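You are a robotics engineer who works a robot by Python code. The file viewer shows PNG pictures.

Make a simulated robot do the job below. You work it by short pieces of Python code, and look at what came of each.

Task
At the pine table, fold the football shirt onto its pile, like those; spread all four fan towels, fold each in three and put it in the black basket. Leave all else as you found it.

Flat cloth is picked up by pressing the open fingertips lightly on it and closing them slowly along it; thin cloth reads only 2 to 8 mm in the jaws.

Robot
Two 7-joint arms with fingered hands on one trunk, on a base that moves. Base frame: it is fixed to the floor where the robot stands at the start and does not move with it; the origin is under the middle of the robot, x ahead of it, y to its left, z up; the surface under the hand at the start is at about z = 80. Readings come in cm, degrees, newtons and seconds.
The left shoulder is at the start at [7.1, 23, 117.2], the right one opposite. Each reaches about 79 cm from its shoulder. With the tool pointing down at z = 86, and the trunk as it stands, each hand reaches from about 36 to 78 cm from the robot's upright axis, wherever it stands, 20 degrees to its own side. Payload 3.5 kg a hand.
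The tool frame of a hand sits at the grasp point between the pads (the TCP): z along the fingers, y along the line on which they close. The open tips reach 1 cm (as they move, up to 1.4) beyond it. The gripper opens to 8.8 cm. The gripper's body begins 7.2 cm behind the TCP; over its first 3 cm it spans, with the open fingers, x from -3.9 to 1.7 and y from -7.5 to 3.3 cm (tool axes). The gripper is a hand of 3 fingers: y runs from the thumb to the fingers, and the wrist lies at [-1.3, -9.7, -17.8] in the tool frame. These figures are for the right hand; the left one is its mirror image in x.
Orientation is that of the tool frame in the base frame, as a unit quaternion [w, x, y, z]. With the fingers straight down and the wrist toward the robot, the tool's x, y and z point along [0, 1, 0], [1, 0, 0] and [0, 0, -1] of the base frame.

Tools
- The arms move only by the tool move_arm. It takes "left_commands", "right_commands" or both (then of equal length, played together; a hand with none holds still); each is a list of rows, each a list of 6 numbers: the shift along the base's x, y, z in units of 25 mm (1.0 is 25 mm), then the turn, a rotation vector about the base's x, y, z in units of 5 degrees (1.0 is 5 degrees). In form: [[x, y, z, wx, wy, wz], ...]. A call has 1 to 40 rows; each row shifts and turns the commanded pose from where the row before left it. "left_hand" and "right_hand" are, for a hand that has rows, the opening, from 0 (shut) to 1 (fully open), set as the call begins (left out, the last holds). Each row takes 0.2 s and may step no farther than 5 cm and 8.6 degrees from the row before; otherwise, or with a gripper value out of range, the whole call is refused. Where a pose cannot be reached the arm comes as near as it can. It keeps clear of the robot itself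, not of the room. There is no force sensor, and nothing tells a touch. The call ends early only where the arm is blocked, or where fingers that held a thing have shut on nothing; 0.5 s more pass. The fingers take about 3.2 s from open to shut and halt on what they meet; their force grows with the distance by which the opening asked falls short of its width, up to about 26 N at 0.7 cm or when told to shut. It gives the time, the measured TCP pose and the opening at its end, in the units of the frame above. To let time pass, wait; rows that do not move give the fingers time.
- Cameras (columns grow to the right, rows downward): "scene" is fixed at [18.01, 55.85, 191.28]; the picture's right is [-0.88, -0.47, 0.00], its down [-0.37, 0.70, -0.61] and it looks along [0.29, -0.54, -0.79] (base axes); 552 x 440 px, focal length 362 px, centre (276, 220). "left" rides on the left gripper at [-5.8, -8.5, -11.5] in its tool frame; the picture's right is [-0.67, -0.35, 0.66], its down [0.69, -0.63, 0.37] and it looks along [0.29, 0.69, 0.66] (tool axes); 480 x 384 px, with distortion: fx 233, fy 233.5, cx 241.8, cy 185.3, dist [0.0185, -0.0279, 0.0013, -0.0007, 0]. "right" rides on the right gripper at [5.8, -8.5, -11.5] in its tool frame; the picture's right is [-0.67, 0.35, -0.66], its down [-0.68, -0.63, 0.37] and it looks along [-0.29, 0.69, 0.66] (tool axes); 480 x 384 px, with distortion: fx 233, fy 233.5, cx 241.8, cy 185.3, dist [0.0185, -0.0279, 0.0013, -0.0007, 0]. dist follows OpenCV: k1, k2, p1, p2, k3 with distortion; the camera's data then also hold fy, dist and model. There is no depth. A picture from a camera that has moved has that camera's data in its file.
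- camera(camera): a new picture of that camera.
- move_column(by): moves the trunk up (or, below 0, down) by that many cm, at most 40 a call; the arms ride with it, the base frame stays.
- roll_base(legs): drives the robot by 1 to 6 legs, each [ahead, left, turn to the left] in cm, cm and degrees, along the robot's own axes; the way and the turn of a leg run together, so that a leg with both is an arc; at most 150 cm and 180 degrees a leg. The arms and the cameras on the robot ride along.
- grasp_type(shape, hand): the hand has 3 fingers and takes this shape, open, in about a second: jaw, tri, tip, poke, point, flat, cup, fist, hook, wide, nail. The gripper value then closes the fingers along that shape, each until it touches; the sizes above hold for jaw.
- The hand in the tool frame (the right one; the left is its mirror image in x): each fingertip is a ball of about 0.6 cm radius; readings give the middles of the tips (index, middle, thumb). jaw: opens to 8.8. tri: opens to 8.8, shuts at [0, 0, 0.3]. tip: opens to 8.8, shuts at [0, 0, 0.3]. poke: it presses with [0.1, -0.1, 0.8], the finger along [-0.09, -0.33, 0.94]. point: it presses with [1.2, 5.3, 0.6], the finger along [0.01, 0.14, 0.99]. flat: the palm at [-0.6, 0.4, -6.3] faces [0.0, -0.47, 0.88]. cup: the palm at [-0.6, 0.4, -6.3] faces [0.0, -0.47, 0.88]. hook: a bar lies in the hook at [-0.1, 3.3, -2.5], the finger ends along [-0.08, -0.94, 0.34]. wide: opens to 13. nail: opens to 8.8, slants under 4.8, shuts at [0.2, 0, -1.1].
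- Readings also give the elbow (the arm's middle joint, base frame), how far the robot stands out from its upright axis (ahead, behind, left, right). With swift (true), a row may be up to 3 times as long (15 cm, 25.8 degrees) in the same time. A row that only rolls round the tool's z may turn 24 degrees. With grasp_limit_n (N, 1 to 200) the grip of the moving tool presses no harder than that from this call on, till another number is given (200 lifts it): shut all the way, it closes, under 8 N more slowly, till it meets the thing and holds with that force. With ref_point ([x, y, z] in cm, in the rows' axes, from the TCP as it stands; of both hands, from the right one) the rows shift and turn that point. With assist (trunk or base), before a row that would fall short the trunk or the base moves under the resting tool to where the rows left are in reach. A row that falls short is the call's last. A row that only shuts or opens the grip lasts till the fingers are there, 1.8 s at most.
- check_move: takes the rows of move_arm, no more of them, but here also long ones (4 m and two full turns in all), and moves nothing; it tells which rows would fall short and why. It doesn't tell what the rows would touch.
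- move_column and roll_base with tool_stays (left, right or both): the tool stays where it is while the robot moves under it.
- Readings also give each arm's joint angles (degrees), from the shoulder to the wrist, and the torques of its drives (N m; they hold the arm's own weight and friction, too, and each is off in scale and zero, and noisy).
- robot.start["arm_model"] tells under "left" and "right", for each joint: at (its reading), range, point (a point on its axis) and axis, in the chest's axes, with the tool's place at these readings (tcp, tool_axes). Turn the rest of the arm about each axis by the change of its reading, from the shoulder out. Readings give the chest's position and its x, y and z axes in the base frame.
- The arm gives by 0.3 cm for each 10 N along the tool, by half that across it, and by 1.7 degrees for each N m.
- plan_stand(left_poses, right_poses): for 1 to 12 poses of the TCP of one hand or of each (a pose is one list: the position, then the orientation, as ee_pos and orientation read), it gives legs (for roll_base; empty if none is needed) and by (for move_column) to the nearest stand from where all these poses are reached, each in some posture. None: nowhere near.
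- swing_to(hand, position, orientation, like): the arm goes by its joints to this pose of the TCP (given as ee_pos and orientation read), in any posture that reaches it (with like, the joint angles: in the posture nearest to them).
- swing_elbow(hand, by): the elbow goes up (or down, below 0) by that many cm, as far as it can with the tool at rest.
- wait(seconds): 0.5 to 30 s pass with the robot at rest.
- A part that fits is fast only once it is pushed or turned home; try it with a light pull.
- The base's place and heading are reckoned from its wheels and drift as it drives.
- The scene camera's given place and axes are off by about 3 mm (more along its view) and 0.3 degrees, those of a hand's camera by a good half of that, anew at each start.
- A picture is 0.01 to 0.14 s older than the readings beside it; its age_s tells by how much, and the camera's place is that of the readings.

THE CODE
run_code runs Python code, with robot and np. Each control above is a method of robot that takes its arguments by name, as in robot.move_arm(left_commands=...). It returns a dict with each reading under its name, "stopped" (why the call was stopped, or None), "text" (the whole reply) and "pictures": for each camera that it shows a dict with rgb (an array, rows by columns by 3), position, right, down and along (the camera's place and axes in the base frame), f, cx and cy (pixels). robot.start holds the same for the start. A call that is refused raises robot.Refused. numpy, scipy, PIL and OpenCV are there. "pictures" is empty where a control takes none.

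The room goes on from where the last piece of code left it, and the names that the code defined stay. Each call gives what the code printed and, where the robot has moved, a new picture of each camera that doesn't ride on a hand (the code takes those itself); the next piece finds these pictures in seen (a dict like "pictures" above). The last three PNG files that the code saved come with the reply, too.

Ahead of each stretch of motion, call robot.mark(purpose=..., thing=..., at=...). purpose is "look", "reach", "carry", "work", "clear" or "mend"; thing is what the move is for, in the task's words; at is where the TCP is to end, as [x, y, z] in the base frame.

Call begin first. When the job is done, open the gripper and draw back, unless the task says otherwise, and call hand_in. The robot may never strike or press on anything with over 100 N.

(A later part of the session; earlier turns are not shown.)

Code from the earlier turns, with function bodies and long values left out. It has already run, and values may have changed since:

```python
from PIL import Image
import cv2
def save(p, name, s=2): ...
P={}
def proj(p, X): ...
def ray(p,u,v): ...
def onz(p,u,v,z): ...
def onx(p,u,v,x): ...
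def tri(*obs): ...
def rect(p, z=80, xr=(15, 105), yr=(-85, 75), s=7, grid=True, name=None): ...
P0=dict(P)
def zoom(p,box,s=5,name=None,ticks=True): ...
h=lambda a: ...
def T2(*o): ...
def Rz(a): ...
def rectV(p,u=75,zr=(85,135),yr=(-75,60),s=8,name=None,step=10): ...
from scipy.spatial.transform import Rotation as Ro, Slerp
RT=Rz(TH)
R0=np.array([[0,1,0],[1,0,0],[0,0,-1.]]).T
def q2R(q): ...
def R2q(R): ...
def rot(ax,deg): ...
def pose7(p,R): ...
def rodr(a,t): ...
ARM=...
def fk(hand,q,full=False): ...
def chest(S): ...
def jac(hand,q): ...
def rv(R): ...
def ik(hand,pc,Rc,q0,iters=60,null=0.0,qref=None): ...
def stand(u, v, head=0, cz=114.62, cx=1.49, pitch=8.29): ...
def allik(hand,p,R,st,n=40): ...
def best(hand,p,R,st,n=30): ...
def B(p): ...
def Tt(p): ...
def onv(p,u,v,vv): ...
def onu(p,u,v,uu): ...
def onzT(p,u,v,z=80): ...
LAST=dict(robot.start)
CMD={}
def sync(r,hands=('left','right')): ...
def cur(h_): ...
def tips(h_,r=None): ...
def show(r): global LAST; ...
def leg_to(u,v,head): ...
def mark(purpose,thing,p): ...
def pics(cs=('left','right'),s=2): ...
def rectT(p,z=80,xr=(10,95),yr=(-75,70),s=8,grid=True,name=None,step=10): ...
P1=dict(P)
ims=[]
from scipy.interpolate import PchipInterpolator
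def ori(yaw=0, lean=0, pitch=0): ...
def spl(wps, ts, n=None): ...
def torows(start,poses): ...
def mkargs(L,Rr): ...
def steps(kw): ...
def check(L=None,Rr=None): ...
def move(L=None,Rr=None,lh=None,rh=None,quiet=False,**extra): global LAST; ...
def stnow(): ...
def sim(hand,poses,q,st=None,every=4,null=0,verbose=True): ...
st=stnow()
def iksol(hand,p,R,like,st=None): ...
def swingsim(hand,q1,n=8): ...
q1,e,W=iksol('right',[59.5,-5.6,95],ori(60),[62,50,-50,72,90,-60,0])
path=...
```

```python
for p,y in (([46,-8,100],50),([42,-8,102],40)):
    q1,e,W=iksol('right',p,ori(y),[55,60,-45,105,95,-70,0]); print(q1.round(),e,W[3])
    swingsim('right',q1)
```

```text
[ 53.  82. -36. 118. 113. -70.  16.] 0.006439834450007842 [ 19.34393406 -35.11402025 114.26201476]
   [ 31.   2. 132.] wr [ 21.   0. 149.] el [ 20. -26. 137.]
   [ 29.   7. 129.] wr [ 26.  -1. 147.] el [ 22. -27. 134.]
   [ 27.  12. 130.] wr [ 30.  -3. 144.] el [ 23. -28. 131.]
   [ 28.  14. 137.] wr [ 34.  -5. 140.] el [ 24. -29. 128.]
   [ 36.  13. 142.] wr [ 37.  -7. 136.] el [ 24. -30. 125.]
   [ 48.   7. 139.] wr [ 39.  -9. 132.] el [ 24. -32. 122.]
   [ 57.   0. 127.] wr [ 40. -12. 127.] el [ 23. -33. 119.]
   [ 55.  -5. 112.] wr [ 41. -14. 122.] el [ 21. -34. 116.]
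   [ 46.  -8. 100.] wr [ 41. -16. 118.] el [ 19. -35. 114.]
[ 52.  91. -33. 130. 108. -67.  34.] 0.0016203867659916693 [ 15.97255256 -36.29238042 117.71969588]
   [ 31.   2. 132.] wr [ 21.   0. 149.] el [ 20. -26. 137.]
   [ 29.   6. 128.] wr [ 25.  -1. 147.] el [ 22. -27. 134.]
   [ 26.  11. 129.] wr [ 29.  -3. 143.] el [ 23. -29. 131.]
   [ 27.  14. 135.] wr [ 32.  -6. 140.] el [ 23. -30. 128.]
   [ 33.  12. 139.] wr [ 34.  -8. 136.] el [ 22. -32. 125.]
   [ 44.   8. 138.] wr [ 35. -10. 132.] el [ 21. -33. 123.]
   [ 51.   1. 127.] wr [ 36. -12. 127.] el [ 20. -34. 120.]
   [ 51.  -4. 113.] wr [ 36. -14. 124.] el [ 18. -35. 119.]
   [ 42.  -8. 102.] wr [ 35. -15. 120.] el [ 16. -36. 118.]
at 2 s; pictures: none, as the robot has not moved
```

```python
A=lambda *a: np.array(a,float)
mark('reach','football shirt',[59.6,-5.7,86])
q1,e,W=iksol('right',[46,-8,100],ori(50),[55,60,-45,105,95,-70,0])
pp=pose7([46,-8,100],ori(50))
r=robot.swing_to(hand='right',position=pp[:3],orientation=pp[3:],like=[float(x) for x in q1]); show(r); sync(r)
L=spl([cur('left'),(A(34,12,106),ori(-8)),(A(29.5,1.5,86),ori(-15))],[0,9,18])
Rr=spl([cur('right'),(A(55,-6.5,94),ori(56)),(A(59.6,-5.7,86),ori(60))],[0,9,18])
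c=check(L,Rr)
if 'every row is in reach' in c['text']:
    r=move(L,Rr,0.46,0.46); print(r['left_fingertips'],r['right_fingertips']); pics()
```

```text
t 6.9 stopped None base [-5.81, 15.09, 20.9]
  left [ 41.92  31.09 133.16] open 8.75 q [137, 71, -69, 99, 147, -127, 107] el [ 23.  56. 136.]
  right [ 46.    -7.97 100.01] open 8.78 q [54, 82, -36, 118, 113, -70, 17] el [ 19. -35. 114.]
{'left_commands': (np.float64(4.4), np.float64(0.8), 18), 'right_commands': (np.float64(1.4), np.float64(0.7), 18)} every row is in reach
t 11.4 stopped None base [-5.81, 15.09, 20.9]
  left [29.4   1.58 86.08] open 4.03 q [107, 2, -98, 111, 82, -102, 158] el [ 35.  26. 117.]
  right [59.66 -5.79 85.93] open 4.0 q [58, 49, -43, 74, 108, -72, -18] el [ 29. -25. 104.]
  > left joints allow a turn about the tool's z of: [80.0, -10.0]
  > right joints allow a turn about the tool's z of: [150.0, -50.0]
[[-0.48, 2.63, 0.31], [0.94, 2.55, 0.3], [-0.01, -2.75, 0.26]] [[0.51, 2.59, 0.33], [-0.86, 2.64, 0.3], [0.06, -2.73, 0.32]]
at 11 s; pictures: scene, left.png, right.png
```

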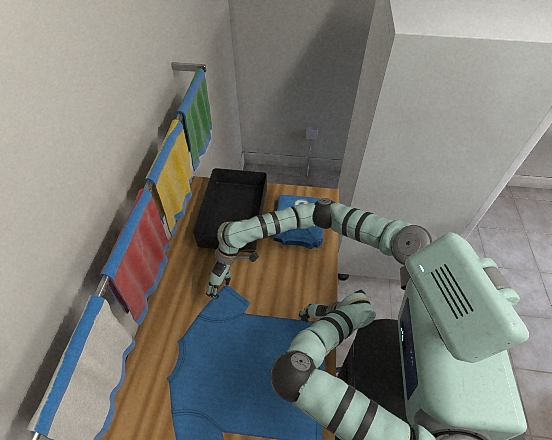

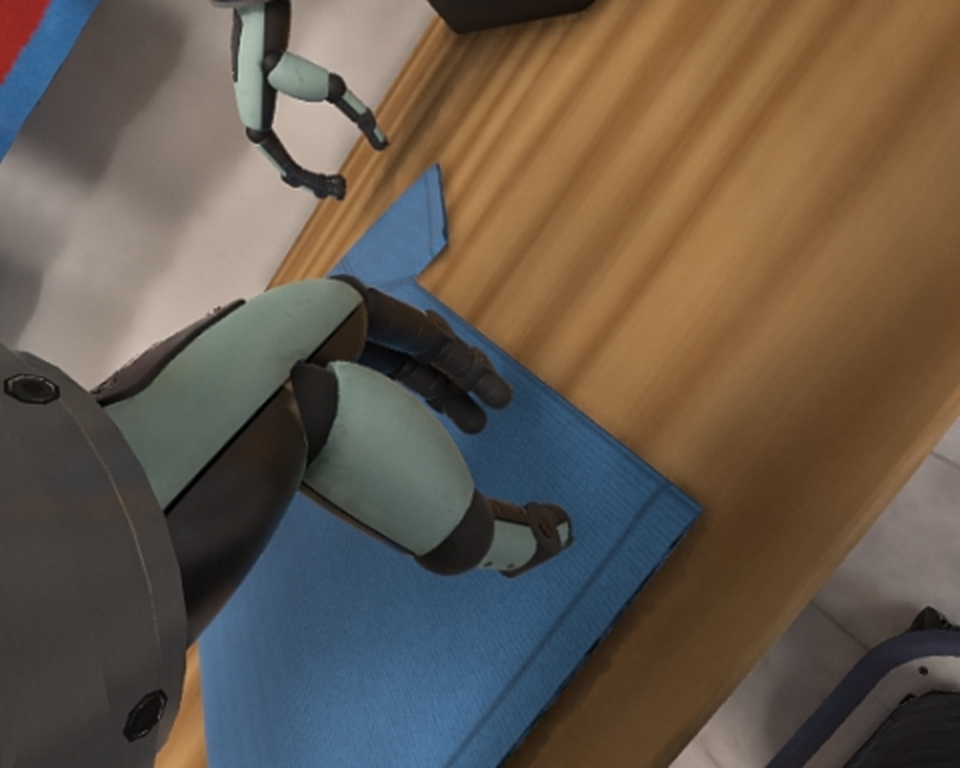

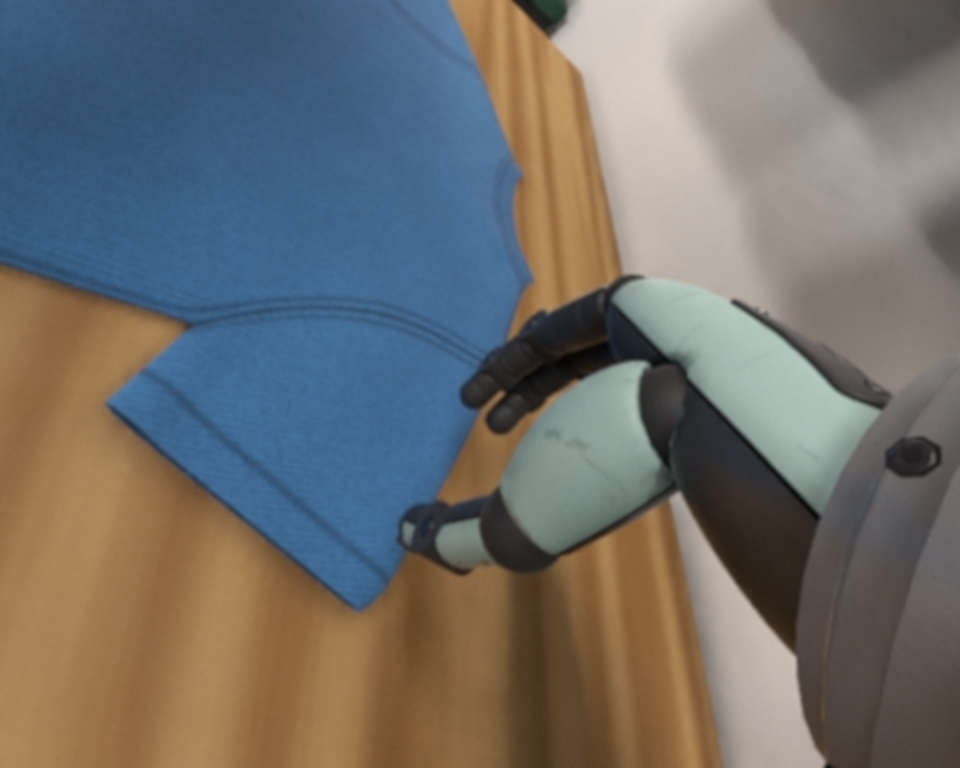

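```python
def triT(*o):
    X,res=tri(*o); return Tt(X).round(2),res
def H(p,u,v): return (p,h(u),h(v))
P2=dict(P)
print('sleeve top',triT(H(P['right'],361,611),H(P['left'],438,163)),triT(H(P['right'],361,611),H(P1['right'],377,440)))
print('sleeve low',triT(H(P['right'],107,404),H(P['left'],446,245)),triT(H(P['right'],107,404),H(P1['right'],316,464)))
print('armpit',triT(H(P['right'],189,325),H(P['left'],416,279)))
print('hem',triT(H(P['left'],704,510),H(P1['right'],137,631)))
def overlay(p,z=80.2,xr=None,yr=None,s=20,pts=(),step=5):
    im=rectT(p,z=z,xr=xr,yr=yr,s=s,step=step)
    for q in pts: cv2.circle(im,(int((yr[1]-q[1])*s),int((xr[1]-q[0])*s)),int(.6*s),(255,0,0),2)
    return im
a=overlay(P['right'],xr=(45,72),yr=(-14,10),pts=tips('right')); b=overlay(P['left'],xr=(20,47),yr=(-8,16),pts=tips('left'))
Image.fromarray(np.hstack([a,b])).save('a.png')
print(tips('left'),tips('right'))
```

```text
sleeve top (array([ 59.45, -10.15,  80.1 ]), array([0.2, 0.2])) (array([60.15, -9.9 , 79.38]), array([0.23, 0.23]))
sleeve low (array([50.35, -4.36, 80.28]), array([0.12, 0.12])) (array([50.49, -4.34, 80.89]), array([0.14, 0.14]))
armpit (array([51.77, -0.99, 80.14]), array([0.22, 0.22]))
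hem (array([26.19, -0.48, 78.75]), array([0.05, 0.05]))
[[31.82615908  0.44817519 85.76579159]
 [32.1076877   1.84226704 85.77802123]
 [26.73970125  2.26267258 85.8236361 ]] [[60.50696604 -3.28829948 85.59412475]
 [61.71906586 -3.92863949 85.62696832]
 [58.24174792 -8.12289922 85.61491486]]
at 11 s; pictures: a.png
```

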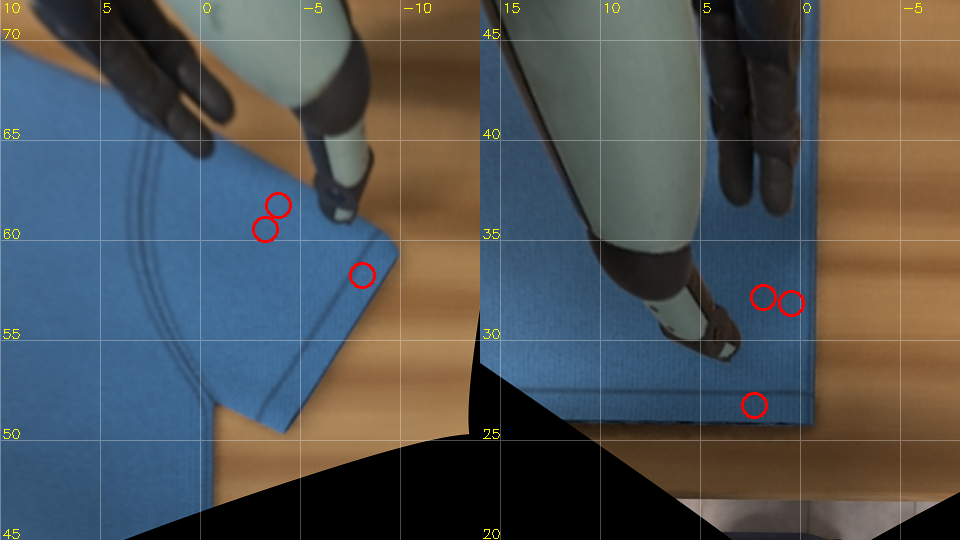

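```python
def info(r=None):
    r=r or LAST
    for h_ in ('left','right'):
        print('  ',h_,'cmd',cur(h_)[0].round(2),'tips',tips(h_,r).round(2).tolist(),'tq',r[h_+'_joint torques'])
info()
mark('reach','football shirt',[59.2,-5.6,80.85])
L=spl([cur('left'),(A(29.5,1.4,81.8),ori(-15)),(A(29.5,1.4,80.85),ori(-15))],[0,3,6])
Rr=spl([cur('right'),(A(59.2,-5.6,81.8),ori(60)),(A(59.2,-5.6,80.85),ori(60))],[0,3,6])
r=move(L,Rr); info(); pics()
```

```text
left cmd [29.5  1.5 86. ] tips [[31.83, 0.45, 85.77], [32.11, 1.84, 85.78], [26.74, 2.26, 85.82]] tq [10.62, 4.28, 5.18, 0.6, -0.29, -0.23, -0.05]
   right cmd [59.6 -5.7 86. ] tips [[60.51, -3.29, 85.59], [61.72, -3.93, 85.63], [58.24, -8.12, 85.61]] tq [13.57, 6.52, 5.24, 2.6, 0.18, 0.31, 0.05]
t 13.1 stopped None base [-5.81, 15.08, 20.9]
  left [29.33  1.49 81.12] open 4.03 q [101, -2, -104, 106, 75, -99, 158] el [ 35.  26. 113.]
  right [59.24 -5.62 81.13] open 4.03 q [55, 46, -43, 70, 105, -68, -24] el [ 28. -24. 102.]
  > left joints allow a turn about the tool's z of: [100.0, -10.0]
  > right joints allow a turn about the tool's z of: [170.0, -40.0]
   left cmd [29.5   1.4  80.85] tips [[31.75, 0.36, 80.81], [32.03, 1.76, 80.83], [26.66, 2.18, 80.86]] tq [9.05, 2.29, 3.45, 1.23, 0.26, 0.32, -0.11]
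   right cmd [59.2  -5.6  80.85] tips [[60.09, -3.12, 80.8], [61.25, -3.93, 80.85], [57.92, -8.01, 80.89]] tq [10.21, 4.51, 2.87, 1.85, -0.05, -0.03, -0.04]
at 13 s; pictures: scene, left.png, right.png
```

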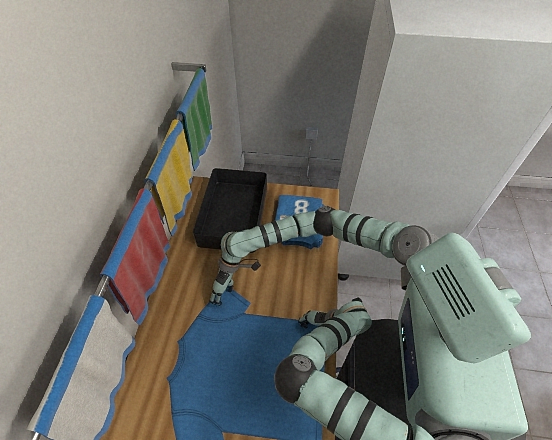

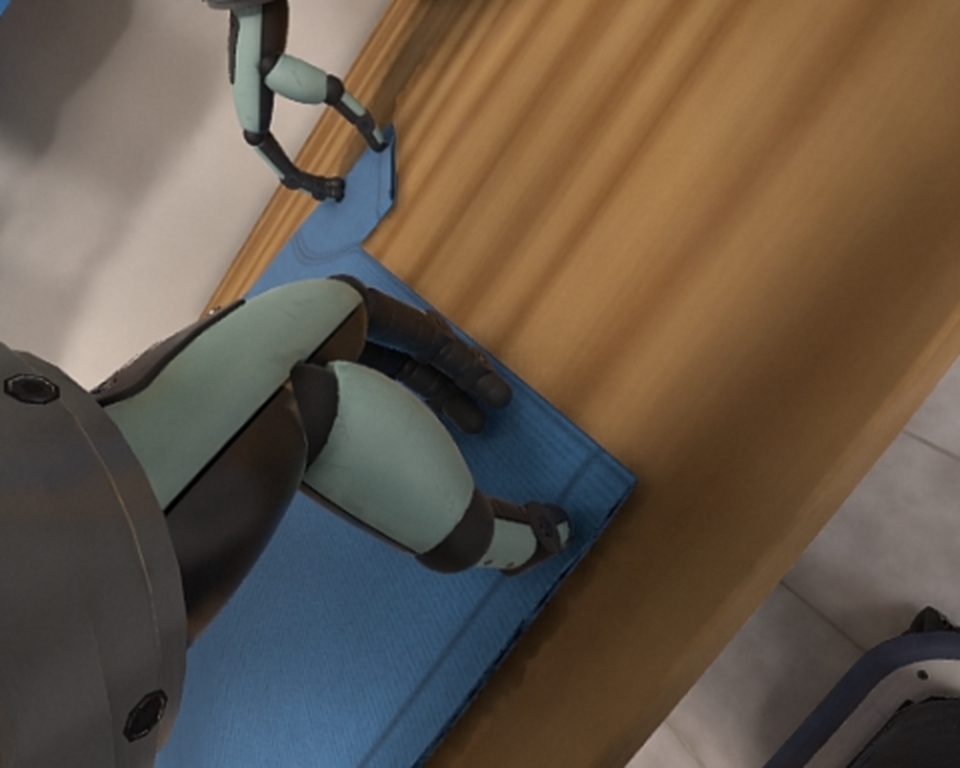

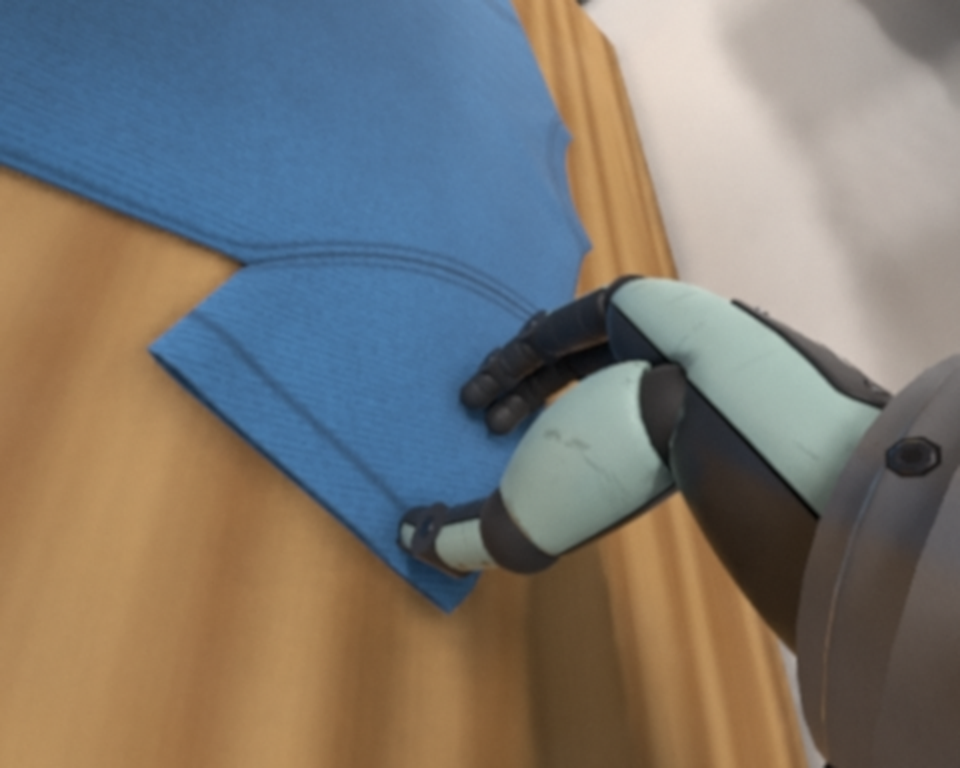

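```python
def closing(h_,d,n=7,extra=3,dz=0):
    p,R=cur(h_); y=R[:,1].copy(); y[2]=0; y/=np.linalg.norm(y); p1=p+y*d+A(0,0,dz)
    return spl([(p,R),(p1,R)],[0,n])+[(p1,R)]*extra
mark('work','football shirt',[60.1,-4,80.85])
r=move(closing('left',1.8),closing('right',1.8),0,0); info(); pics()
```

```text
t 15.6 stopped None base [-5.81, 15.09, 20.9]
  left [31.04  1.02 81.19] open 0.0 q [101, -1, -103, 103, 74, -96, 154] el [ 35.  26. 113.]
  right [60.1  -4.11 81.19] open 0.0 q [57, 43, -44, 67, 104, -68, -23] el [ 29. -23. 102.]
  > left joints allow a turn about the tool's z of: [100.0, -20.0]
  > right joints allow a turn about the tool's z of: [160.0, -40.0]
   left cmd [31.24  0.93 80.85] tips [[30.99, 0.51, 80.86], [31.49, 1.68, 80.84], [30.01, 1.35, 80.88]] tq [9.25, 2.4, 3.33, 0.98, 0.21, 0.26, -0.07]
   right cmd [60.1  -4.04 80.85] tips [[59.56, -3.77, 80.87], [61.12, -4.57, 80.95], [59.59, -5.02, 80.85]] tq [9.95, 5.51, 2.46, 1.58, -0.28, -0.15, -0.03]
at 16 s; pictures: scene, left.png, right.png
```

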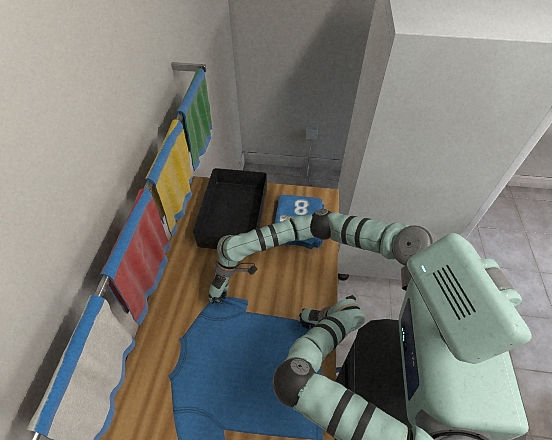

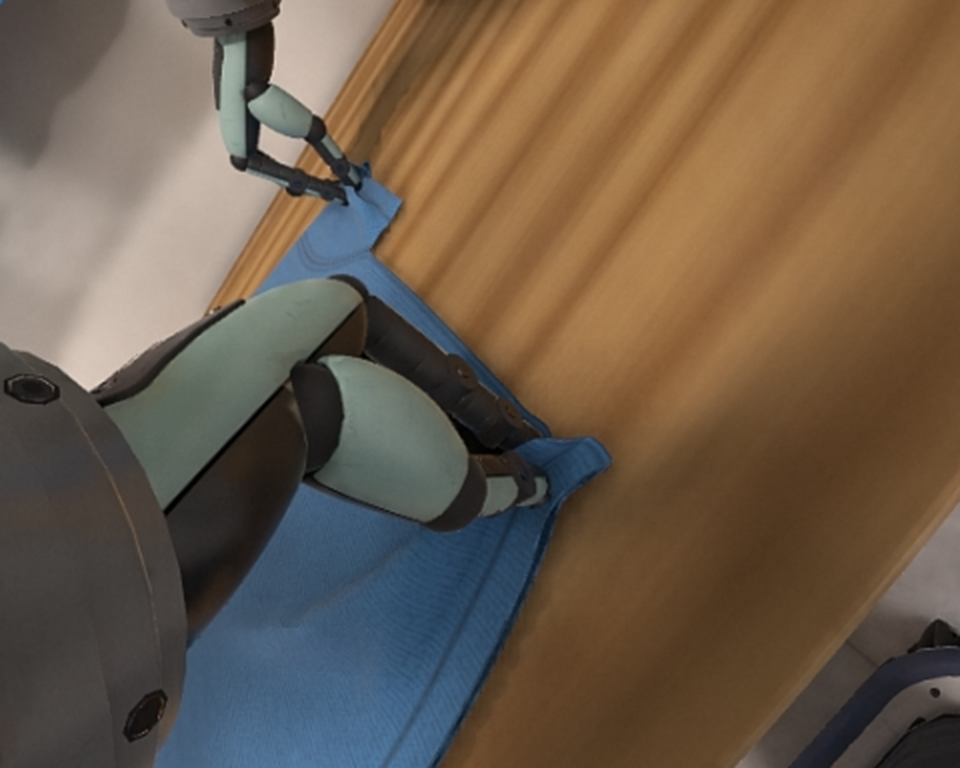

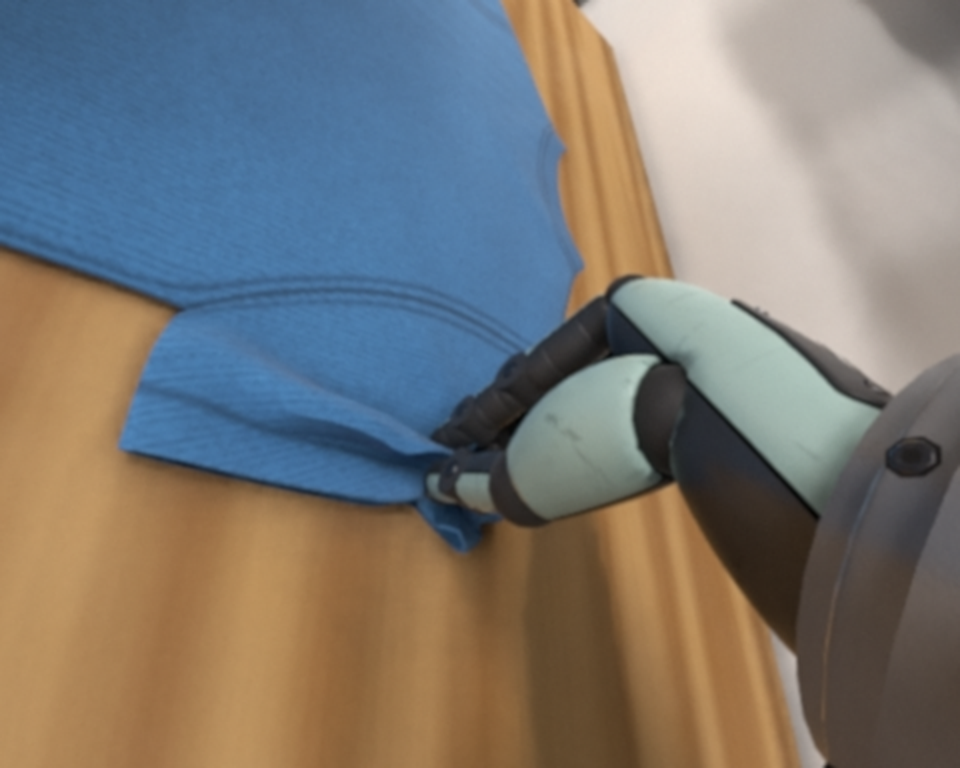

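```python
def arc(p0,vline,th,k=0.85,z0=81.1):
    r=vline-p0[1]; t=np.radians(th)
    return A(p0[0],vline-r*np.cos(t),z0+k*abs(r)*np.sin(t))
pl0=A(31.2,0.95,81.1); pr0=A(60.1,-4.05,81.1)
ths=np.linspace(0,95,10)[1:]
L=[(arc(pl0,7.6,t),ori(-15,45*t/165)) for t in ths]; Rr=[(arc(pr0,7.6,t),ori(60,30*t/165)) for t in ths]
ths2=np.linspace(95,165,8)[1:]
L2=[(arc(pl0,7.6,t),ori(-15,45*t/165)) for t in ths2]; Rr2=[(arc(pr0,7.6,t),ori(60,30*t/165)) for t in ths2]
c=check(L+L2,Rr+Rr2)
o=sim('left',L+L2,np.array(LAST['left_joint angles']))
if 'every row is in reach' in c['text']:
    mark('work','football shirt',Rr2[-1][0])
    r=move(L,Rr); pics()
```

```text
{'left_commands': (np.float64(1.3), np.float64(2.9), 16), 'right_commands': (np.float64(2.1), np.float64(1.9), 16)} every row is in reach
  left 0 p[31.2, 1.1, 82.1] e0.0 m18(j7) q[100, 2, -102, 106, 71, -95, 154] el[35, 27, 113] wr[22, 6, 100]
  left 4 p[31.2, 3.6, 85.6] e0.0 m9(j7) q[99, 13, -102, 120, 60, -94, 163] el[37, 33, 115] wr[22, 12, 102]
  left 8 p[31.2, 8.2, 86.7] e0.0 m2(j7) q[94, 26, -106, 133, 40, -92, 170] el[38, 40, 113] wr[22, 19, 101]
  left 12 p[31.2, 12.3, 85.1] e0.0 m0(j7) q[83, 37, -112, 136, 13, -84, 172] el[36, 48, 109] wr[22, 26, 97]
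  left 15 p[31.2, 14.0, 82.6] e0.0 m0(j7) q[71, 44, -112, 132, -8, -73, 172] el[33, 53, 105] wr[22, 29, 93]
t 18.2 stopped None base [-5.81, 15.08, 20.9]
  left [31.07  8.3  86.8 ] open 0.0 q [79, 28, -96, 134, 41, -99, 157] el [ 36.  44. 107.]
  right [60.11  8.57 91.  ] open 0.0 q [79, 34, -58, 73, 95, -85, 13] el [ 36. -15. 109.]
  > left joints allow a turn about the tool's z of: [290.0, -40.0]
  > right joints allow a turn about the tool's z of: [130.0, -40.0]
at 19 s; pictures: scene, left.png, right.png
```

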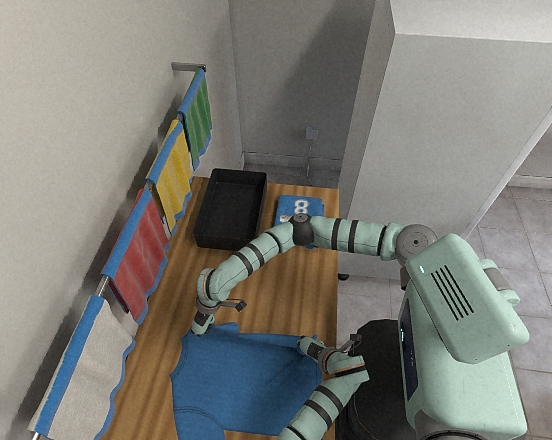

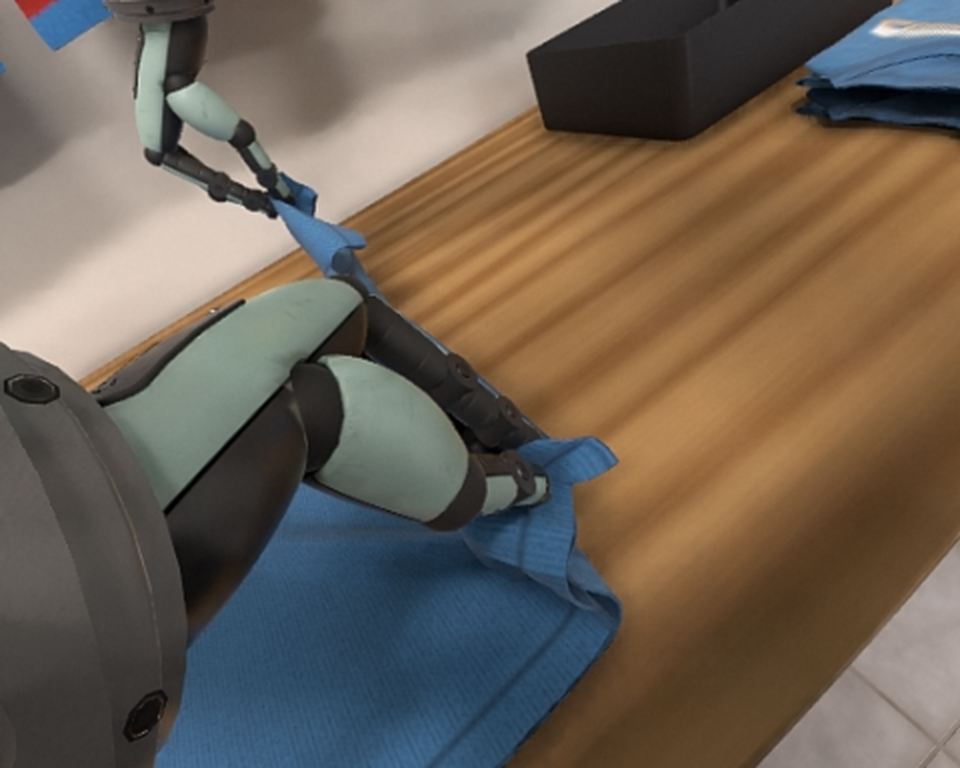

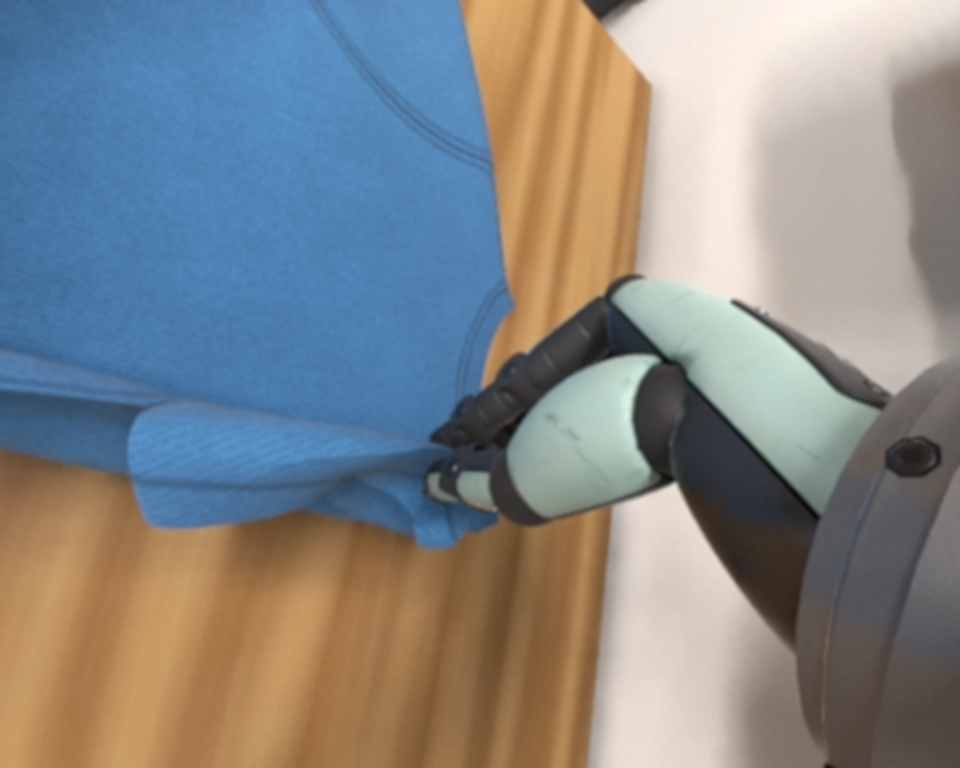

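```python
r=move(L2,Rr2); pics(); P['scene']=robot.camera(camera='scene')['pictures']['scene']
a=overlay(P['scene'],z=80.8,xr=(20,78),yr=(-8,42),s=10); b=overlay(P['right'],z=80.8,xr=(20,78),yr=(-8,42),s=10)
Image.fromarray(np.hstack([a,b])).save('a.png')
```

```text
t 21.4 stopped None base [-5.81, 15.09, 20.9]
  left [31.11 14.19 82.71] open 0.0 q [54, 48, -95, 134, -6, -65, 151] el [ 27.  57. 100.]
  right [60.18 18.88 83.64] open 0.0 q [86, 5, -67, 39, 86, -82, 10] el [ 35.   0. 108.]
  > left joints allow a turn about the tool's z of: [60.0, -80.0]
  > right joints allow a turn about the tool's z of: [70.0, -10.0]
at 22 s; pictures: scene, left.png, right.png, a.png
```

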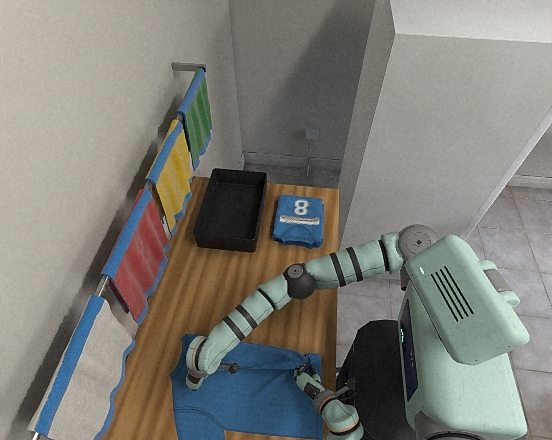

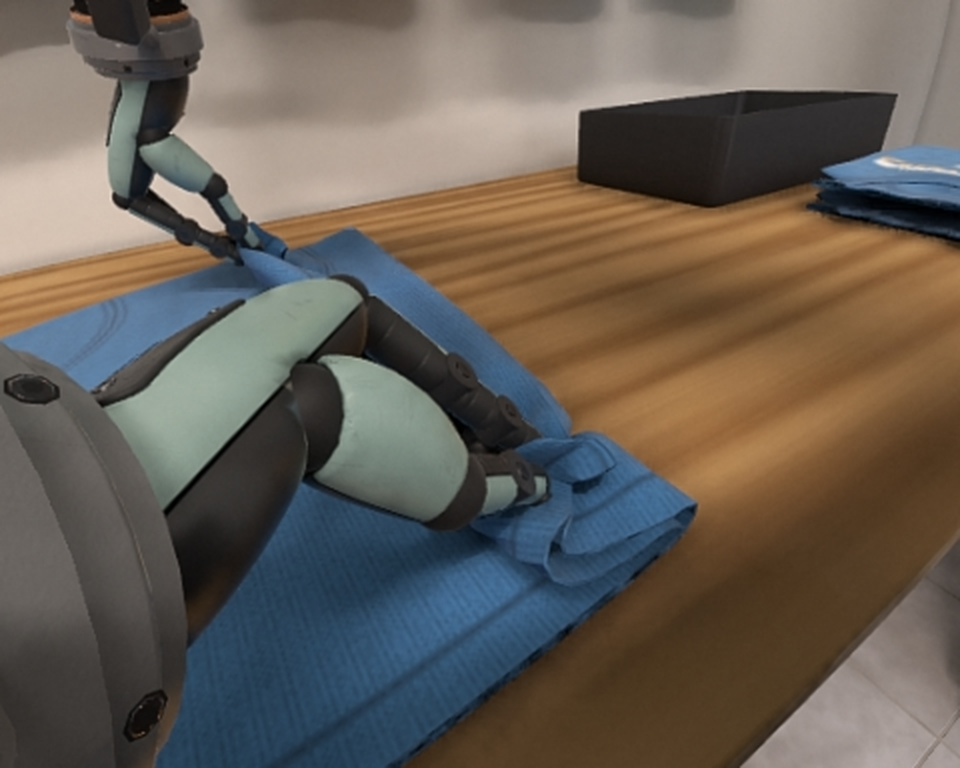

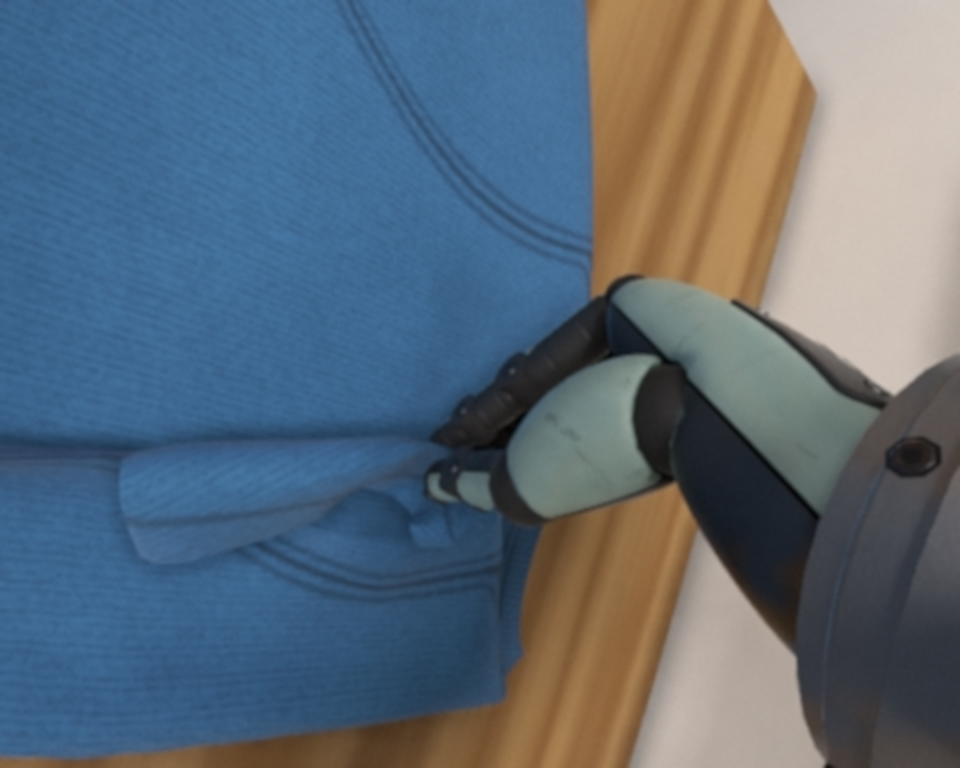

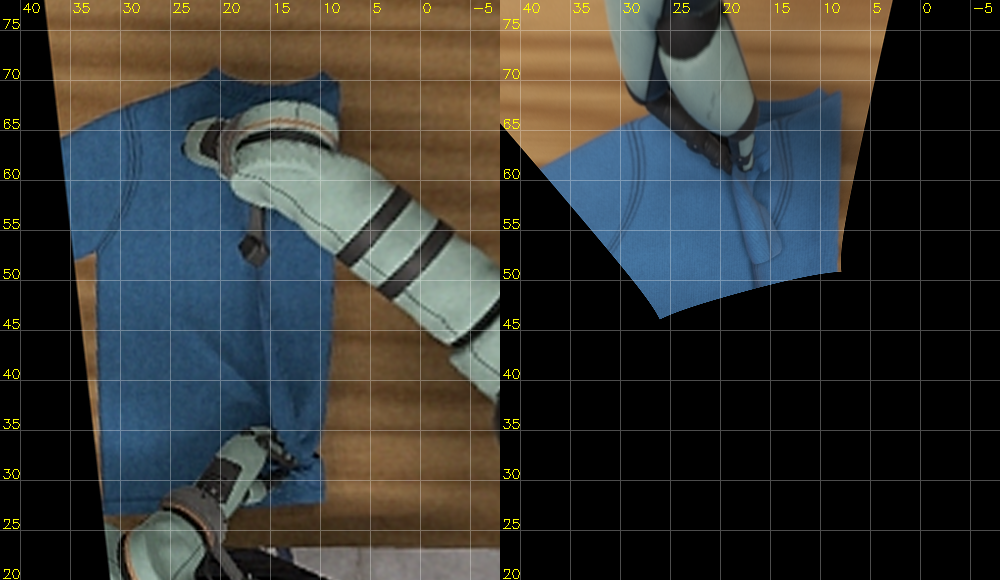

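```python
mark('work','football shirt',[30.4,11.6,83])
L=spl([cur('left'),(A(30.8,12.6,84.0),ori(-15,45)),(A(30.4,11.6,83.2),ori(-15,45))],[0,2,4])
r=move(L,None,quiet=True)
mark('clear','football shirt',[60.3,19.5,84])
L=spl([cur('left'),(A(29.6,12.0,83.4),ori(-15,45))],[0,7]); Rr=spl([cur('right'),(A(60.2,19.5,84),ori(60,30))],[0,7])
r=move(L,Rr,0.46,0.46); pics()
```

```text
t 24.8 stopped None base [-5.81, 15.09, 20.9]
  left [29.47 12.17 83.54] open 4.07 q [50, 43, -91, 135, -2, -70, 146] el [27. 55. 97.]
  right [60.2  19.48 84.03] open 4.03 q [87, 4, -67, 36, 86, -82, 10] el [ 35.   1. 108.]
  > left joints allow a turn about the tool's z of: [200.0, -70.0]
  > right joints allow a turn about the tool's z of: [70.0, -10.0]
at 25 s; pictures: scene, left.png, right.png
```

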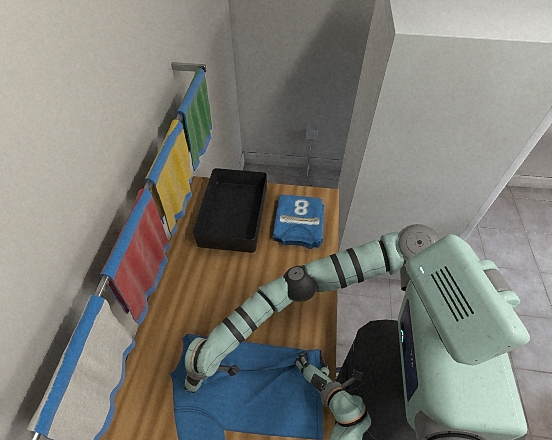

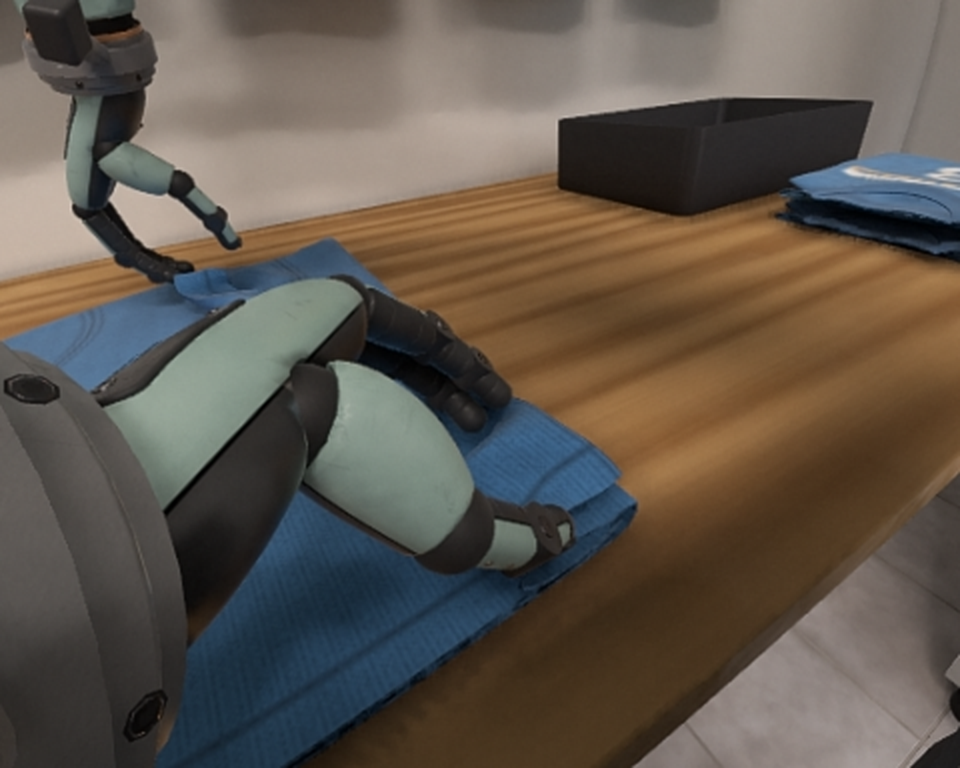

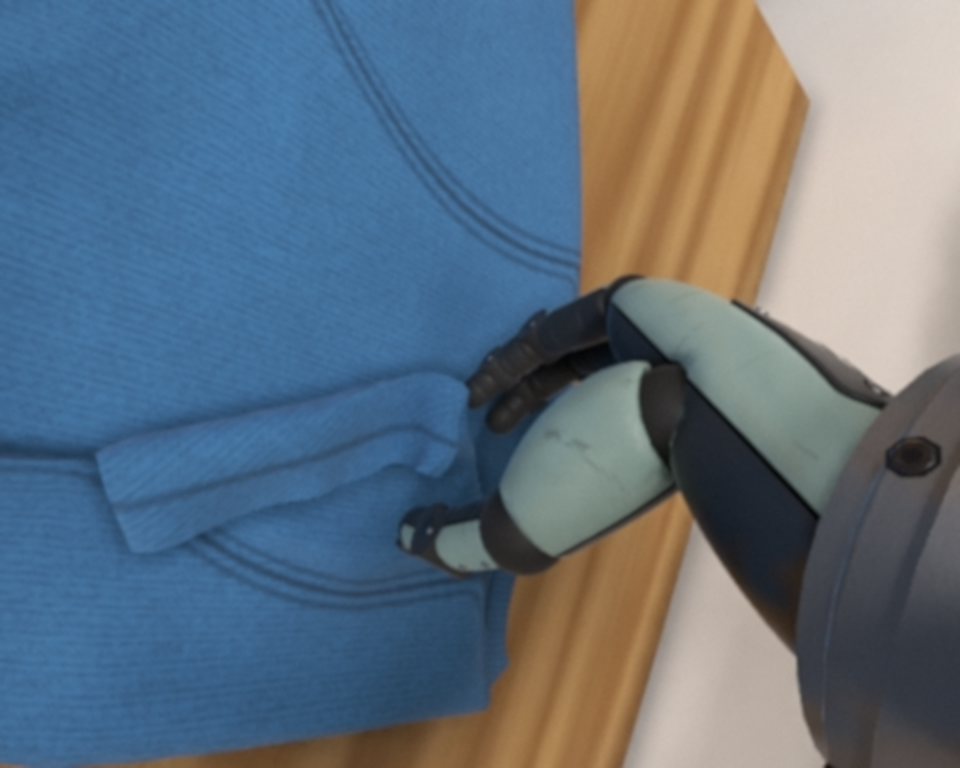

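```python
P['scene']=seen['scene']
a=overlay(P['scene'],z=81,xr=(22,47),yr=(2,27),s=22); b=overlay(P['left'],z=81,xr=(22,47),yr=(2,27),s=22,pts=tips('left'))
c=overlay(P['right'],z=81,xr=(46,71),yr=(4,29),s=22,pts=tips('right'))
Image.fromarray(np.hstack([a,b,c])).save('a.png')
zoom(P['left'],(215,165,345,325),6,'b.png')
info()
```

```text
left cmd [29.6 12.  83.4] tips [[31.99, 11.11, 84.13], [32.33, 12.05, 83.16], [26.83, 12.59, 82.94]] tq [7.75, 1.65, 3.55, 4.5, -0.44, -0.03, -0.03]
   right cmd [60.2 19.5 84. ] tips [[61.15, 21.56, 82.49], [62.22, 20.87, 82.85], [58.82, 17.28, 85.13]] tq [15.87, 2.54, 3.19, 1.6, -0.08, 0.06, 0.01]
at 25 s; pictures: a.png, b.png
```

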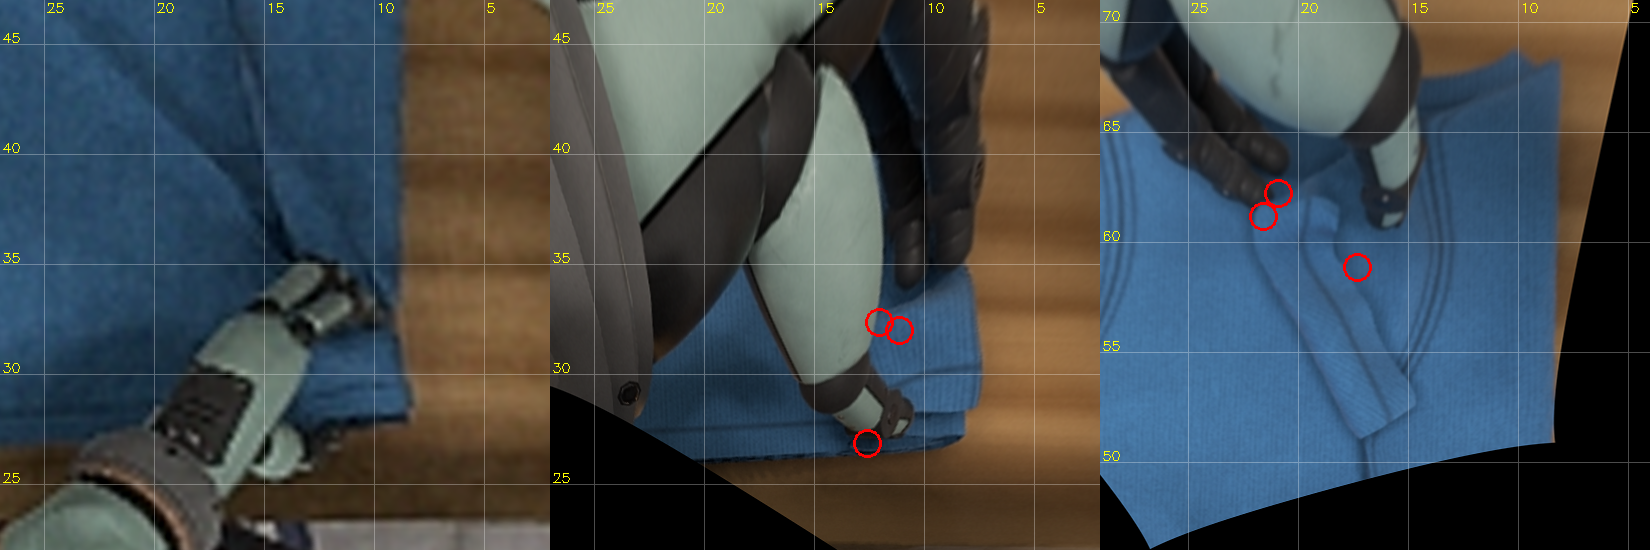

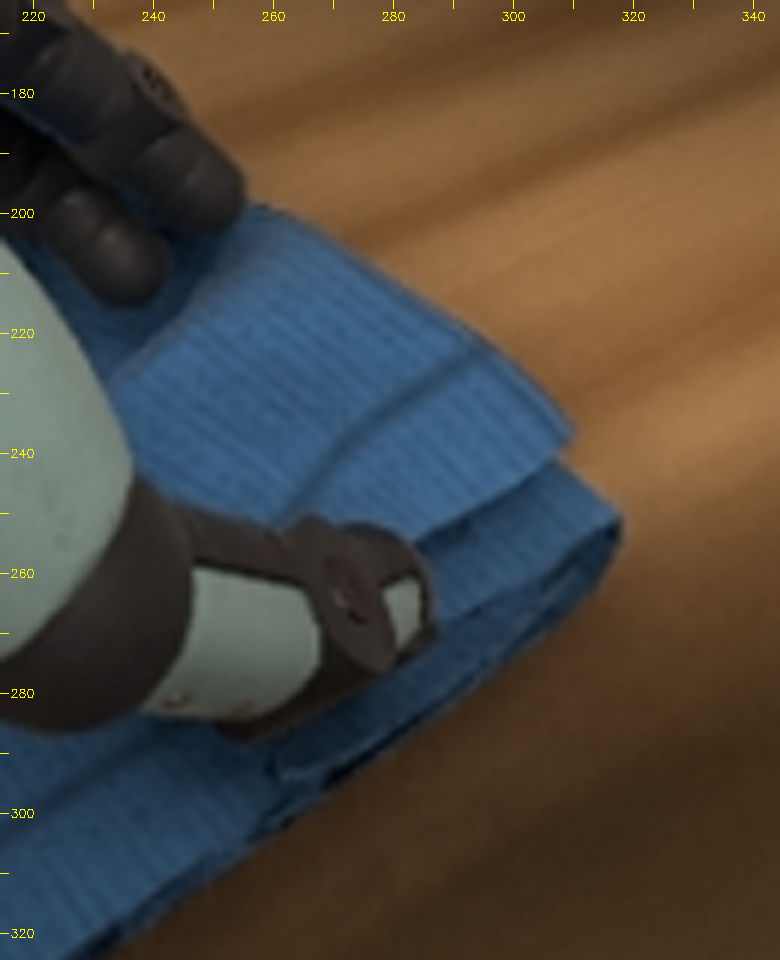

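```python
L=spl([cur('left'),(A(30.3,8.5,85.2),ori(-15,25)),(A(31,5.8,83.6),ori(-15,8)),(A(31,6.2,81.85),ori(-15,0)),(A(31,10,81.7),ori(-15,0)),(A(31,17,81.65),ori(-15,0)),(A(33,20,87),ori(-20,0))],[0,3,6,8,11,16,19])
Rr=spl([cur('right'),(A(59.8,17,85.6),ori(48,18)),(A(59.2,14.8,84),ori(32,6)),(A(58.8,15.3,81.75),ori(25,0)),(A(57.5,18.3,81.65),ori(25,0)),(A(54.5,24.5,81.55),ori(25,0)),(A(53,26,87),ori(30,0))],[0,3,6,8,11,16,19])
c=check(L,Rr)
if 'every row is in reach' in c['text']:
    mark('mend','football shirt',Rr[-1][0])
    r=move(L,Rr,0.25,0.25); pics()
```

```text
{'left_commands': (np.float64(2.8), np.float64(6.7), 19), 'right_commands': (np.float64(2.6), np.float64(6.7), 19)} every row is in reach
t 29.8 stopped None base [-5.81, 15.09, 20.9]
  left [32.89 20.1  87.14] open 2.3 q [66, 41, -78, 142, 66, -118, 129] el [ 33.  52. 104.]
  right [53.02 25.88 86.95] open 2.16 q [75, 16, -64, 82, 62, -82, 72] el [ 35.  -7. 104.]
  > left joints allow a turn about the tool's z of: [90.0, -20.0]
  > right joints allow a turn about the tool's z of: [80.0, -90.0]
at 30 s; pictures: scene, left.png, right.png
```

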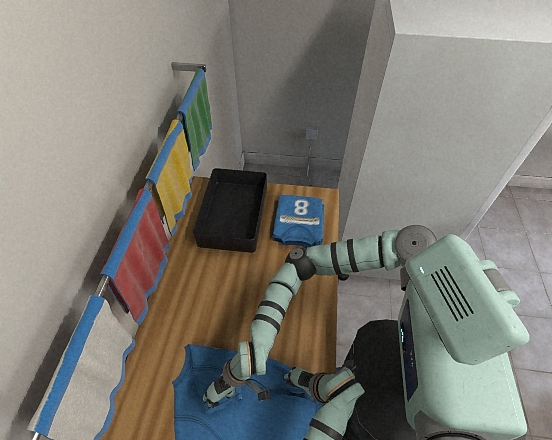

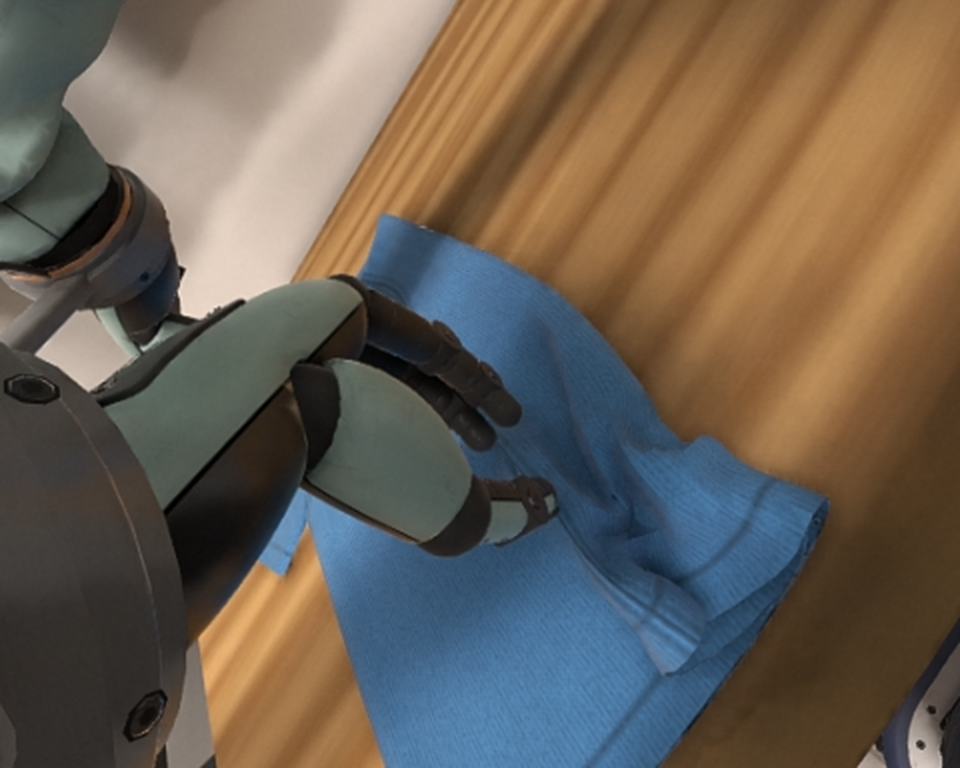

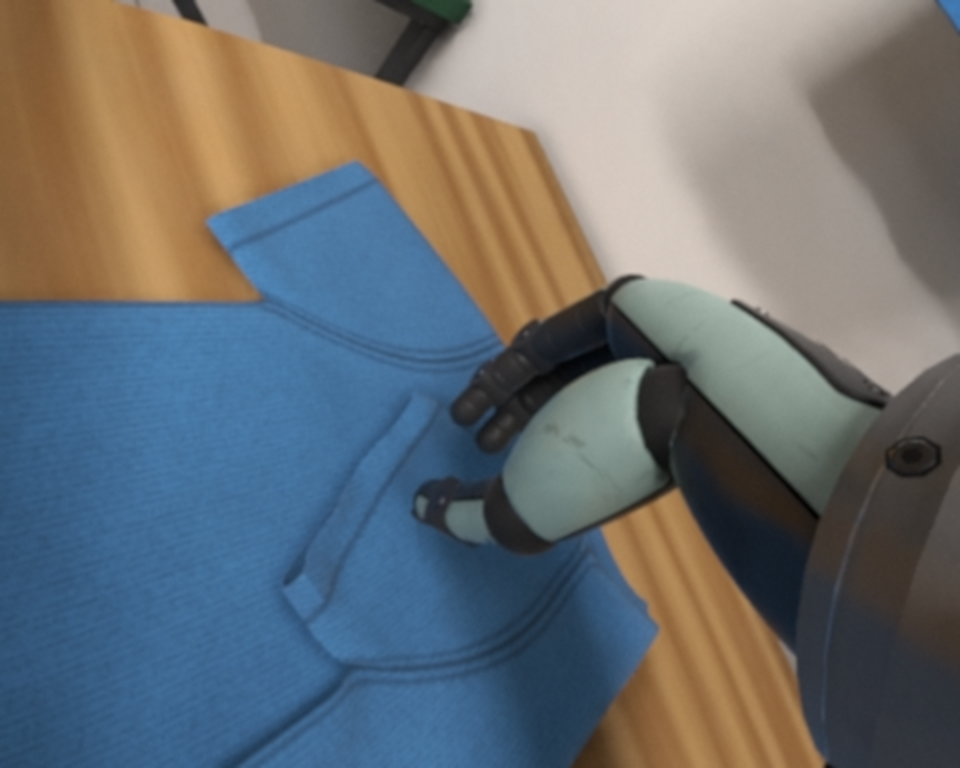

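```python
P['scene']=seen['scene']
def views(z=80.6,xr=(20,78),yr=(-2,48),s=11,cs=('scene','left','right'),name='a.png',pts=()):
    Image.fromarray(np.hstack([overlay(P[c],z=z,xr=xr,yr=yr,s=s,pts=pts) for c in cs])).save(name)
views()
zoom(P['left'],(240,160,430,360),5,'b.png')
```

```text
at 30 s; pictures: a.png, b.png
```

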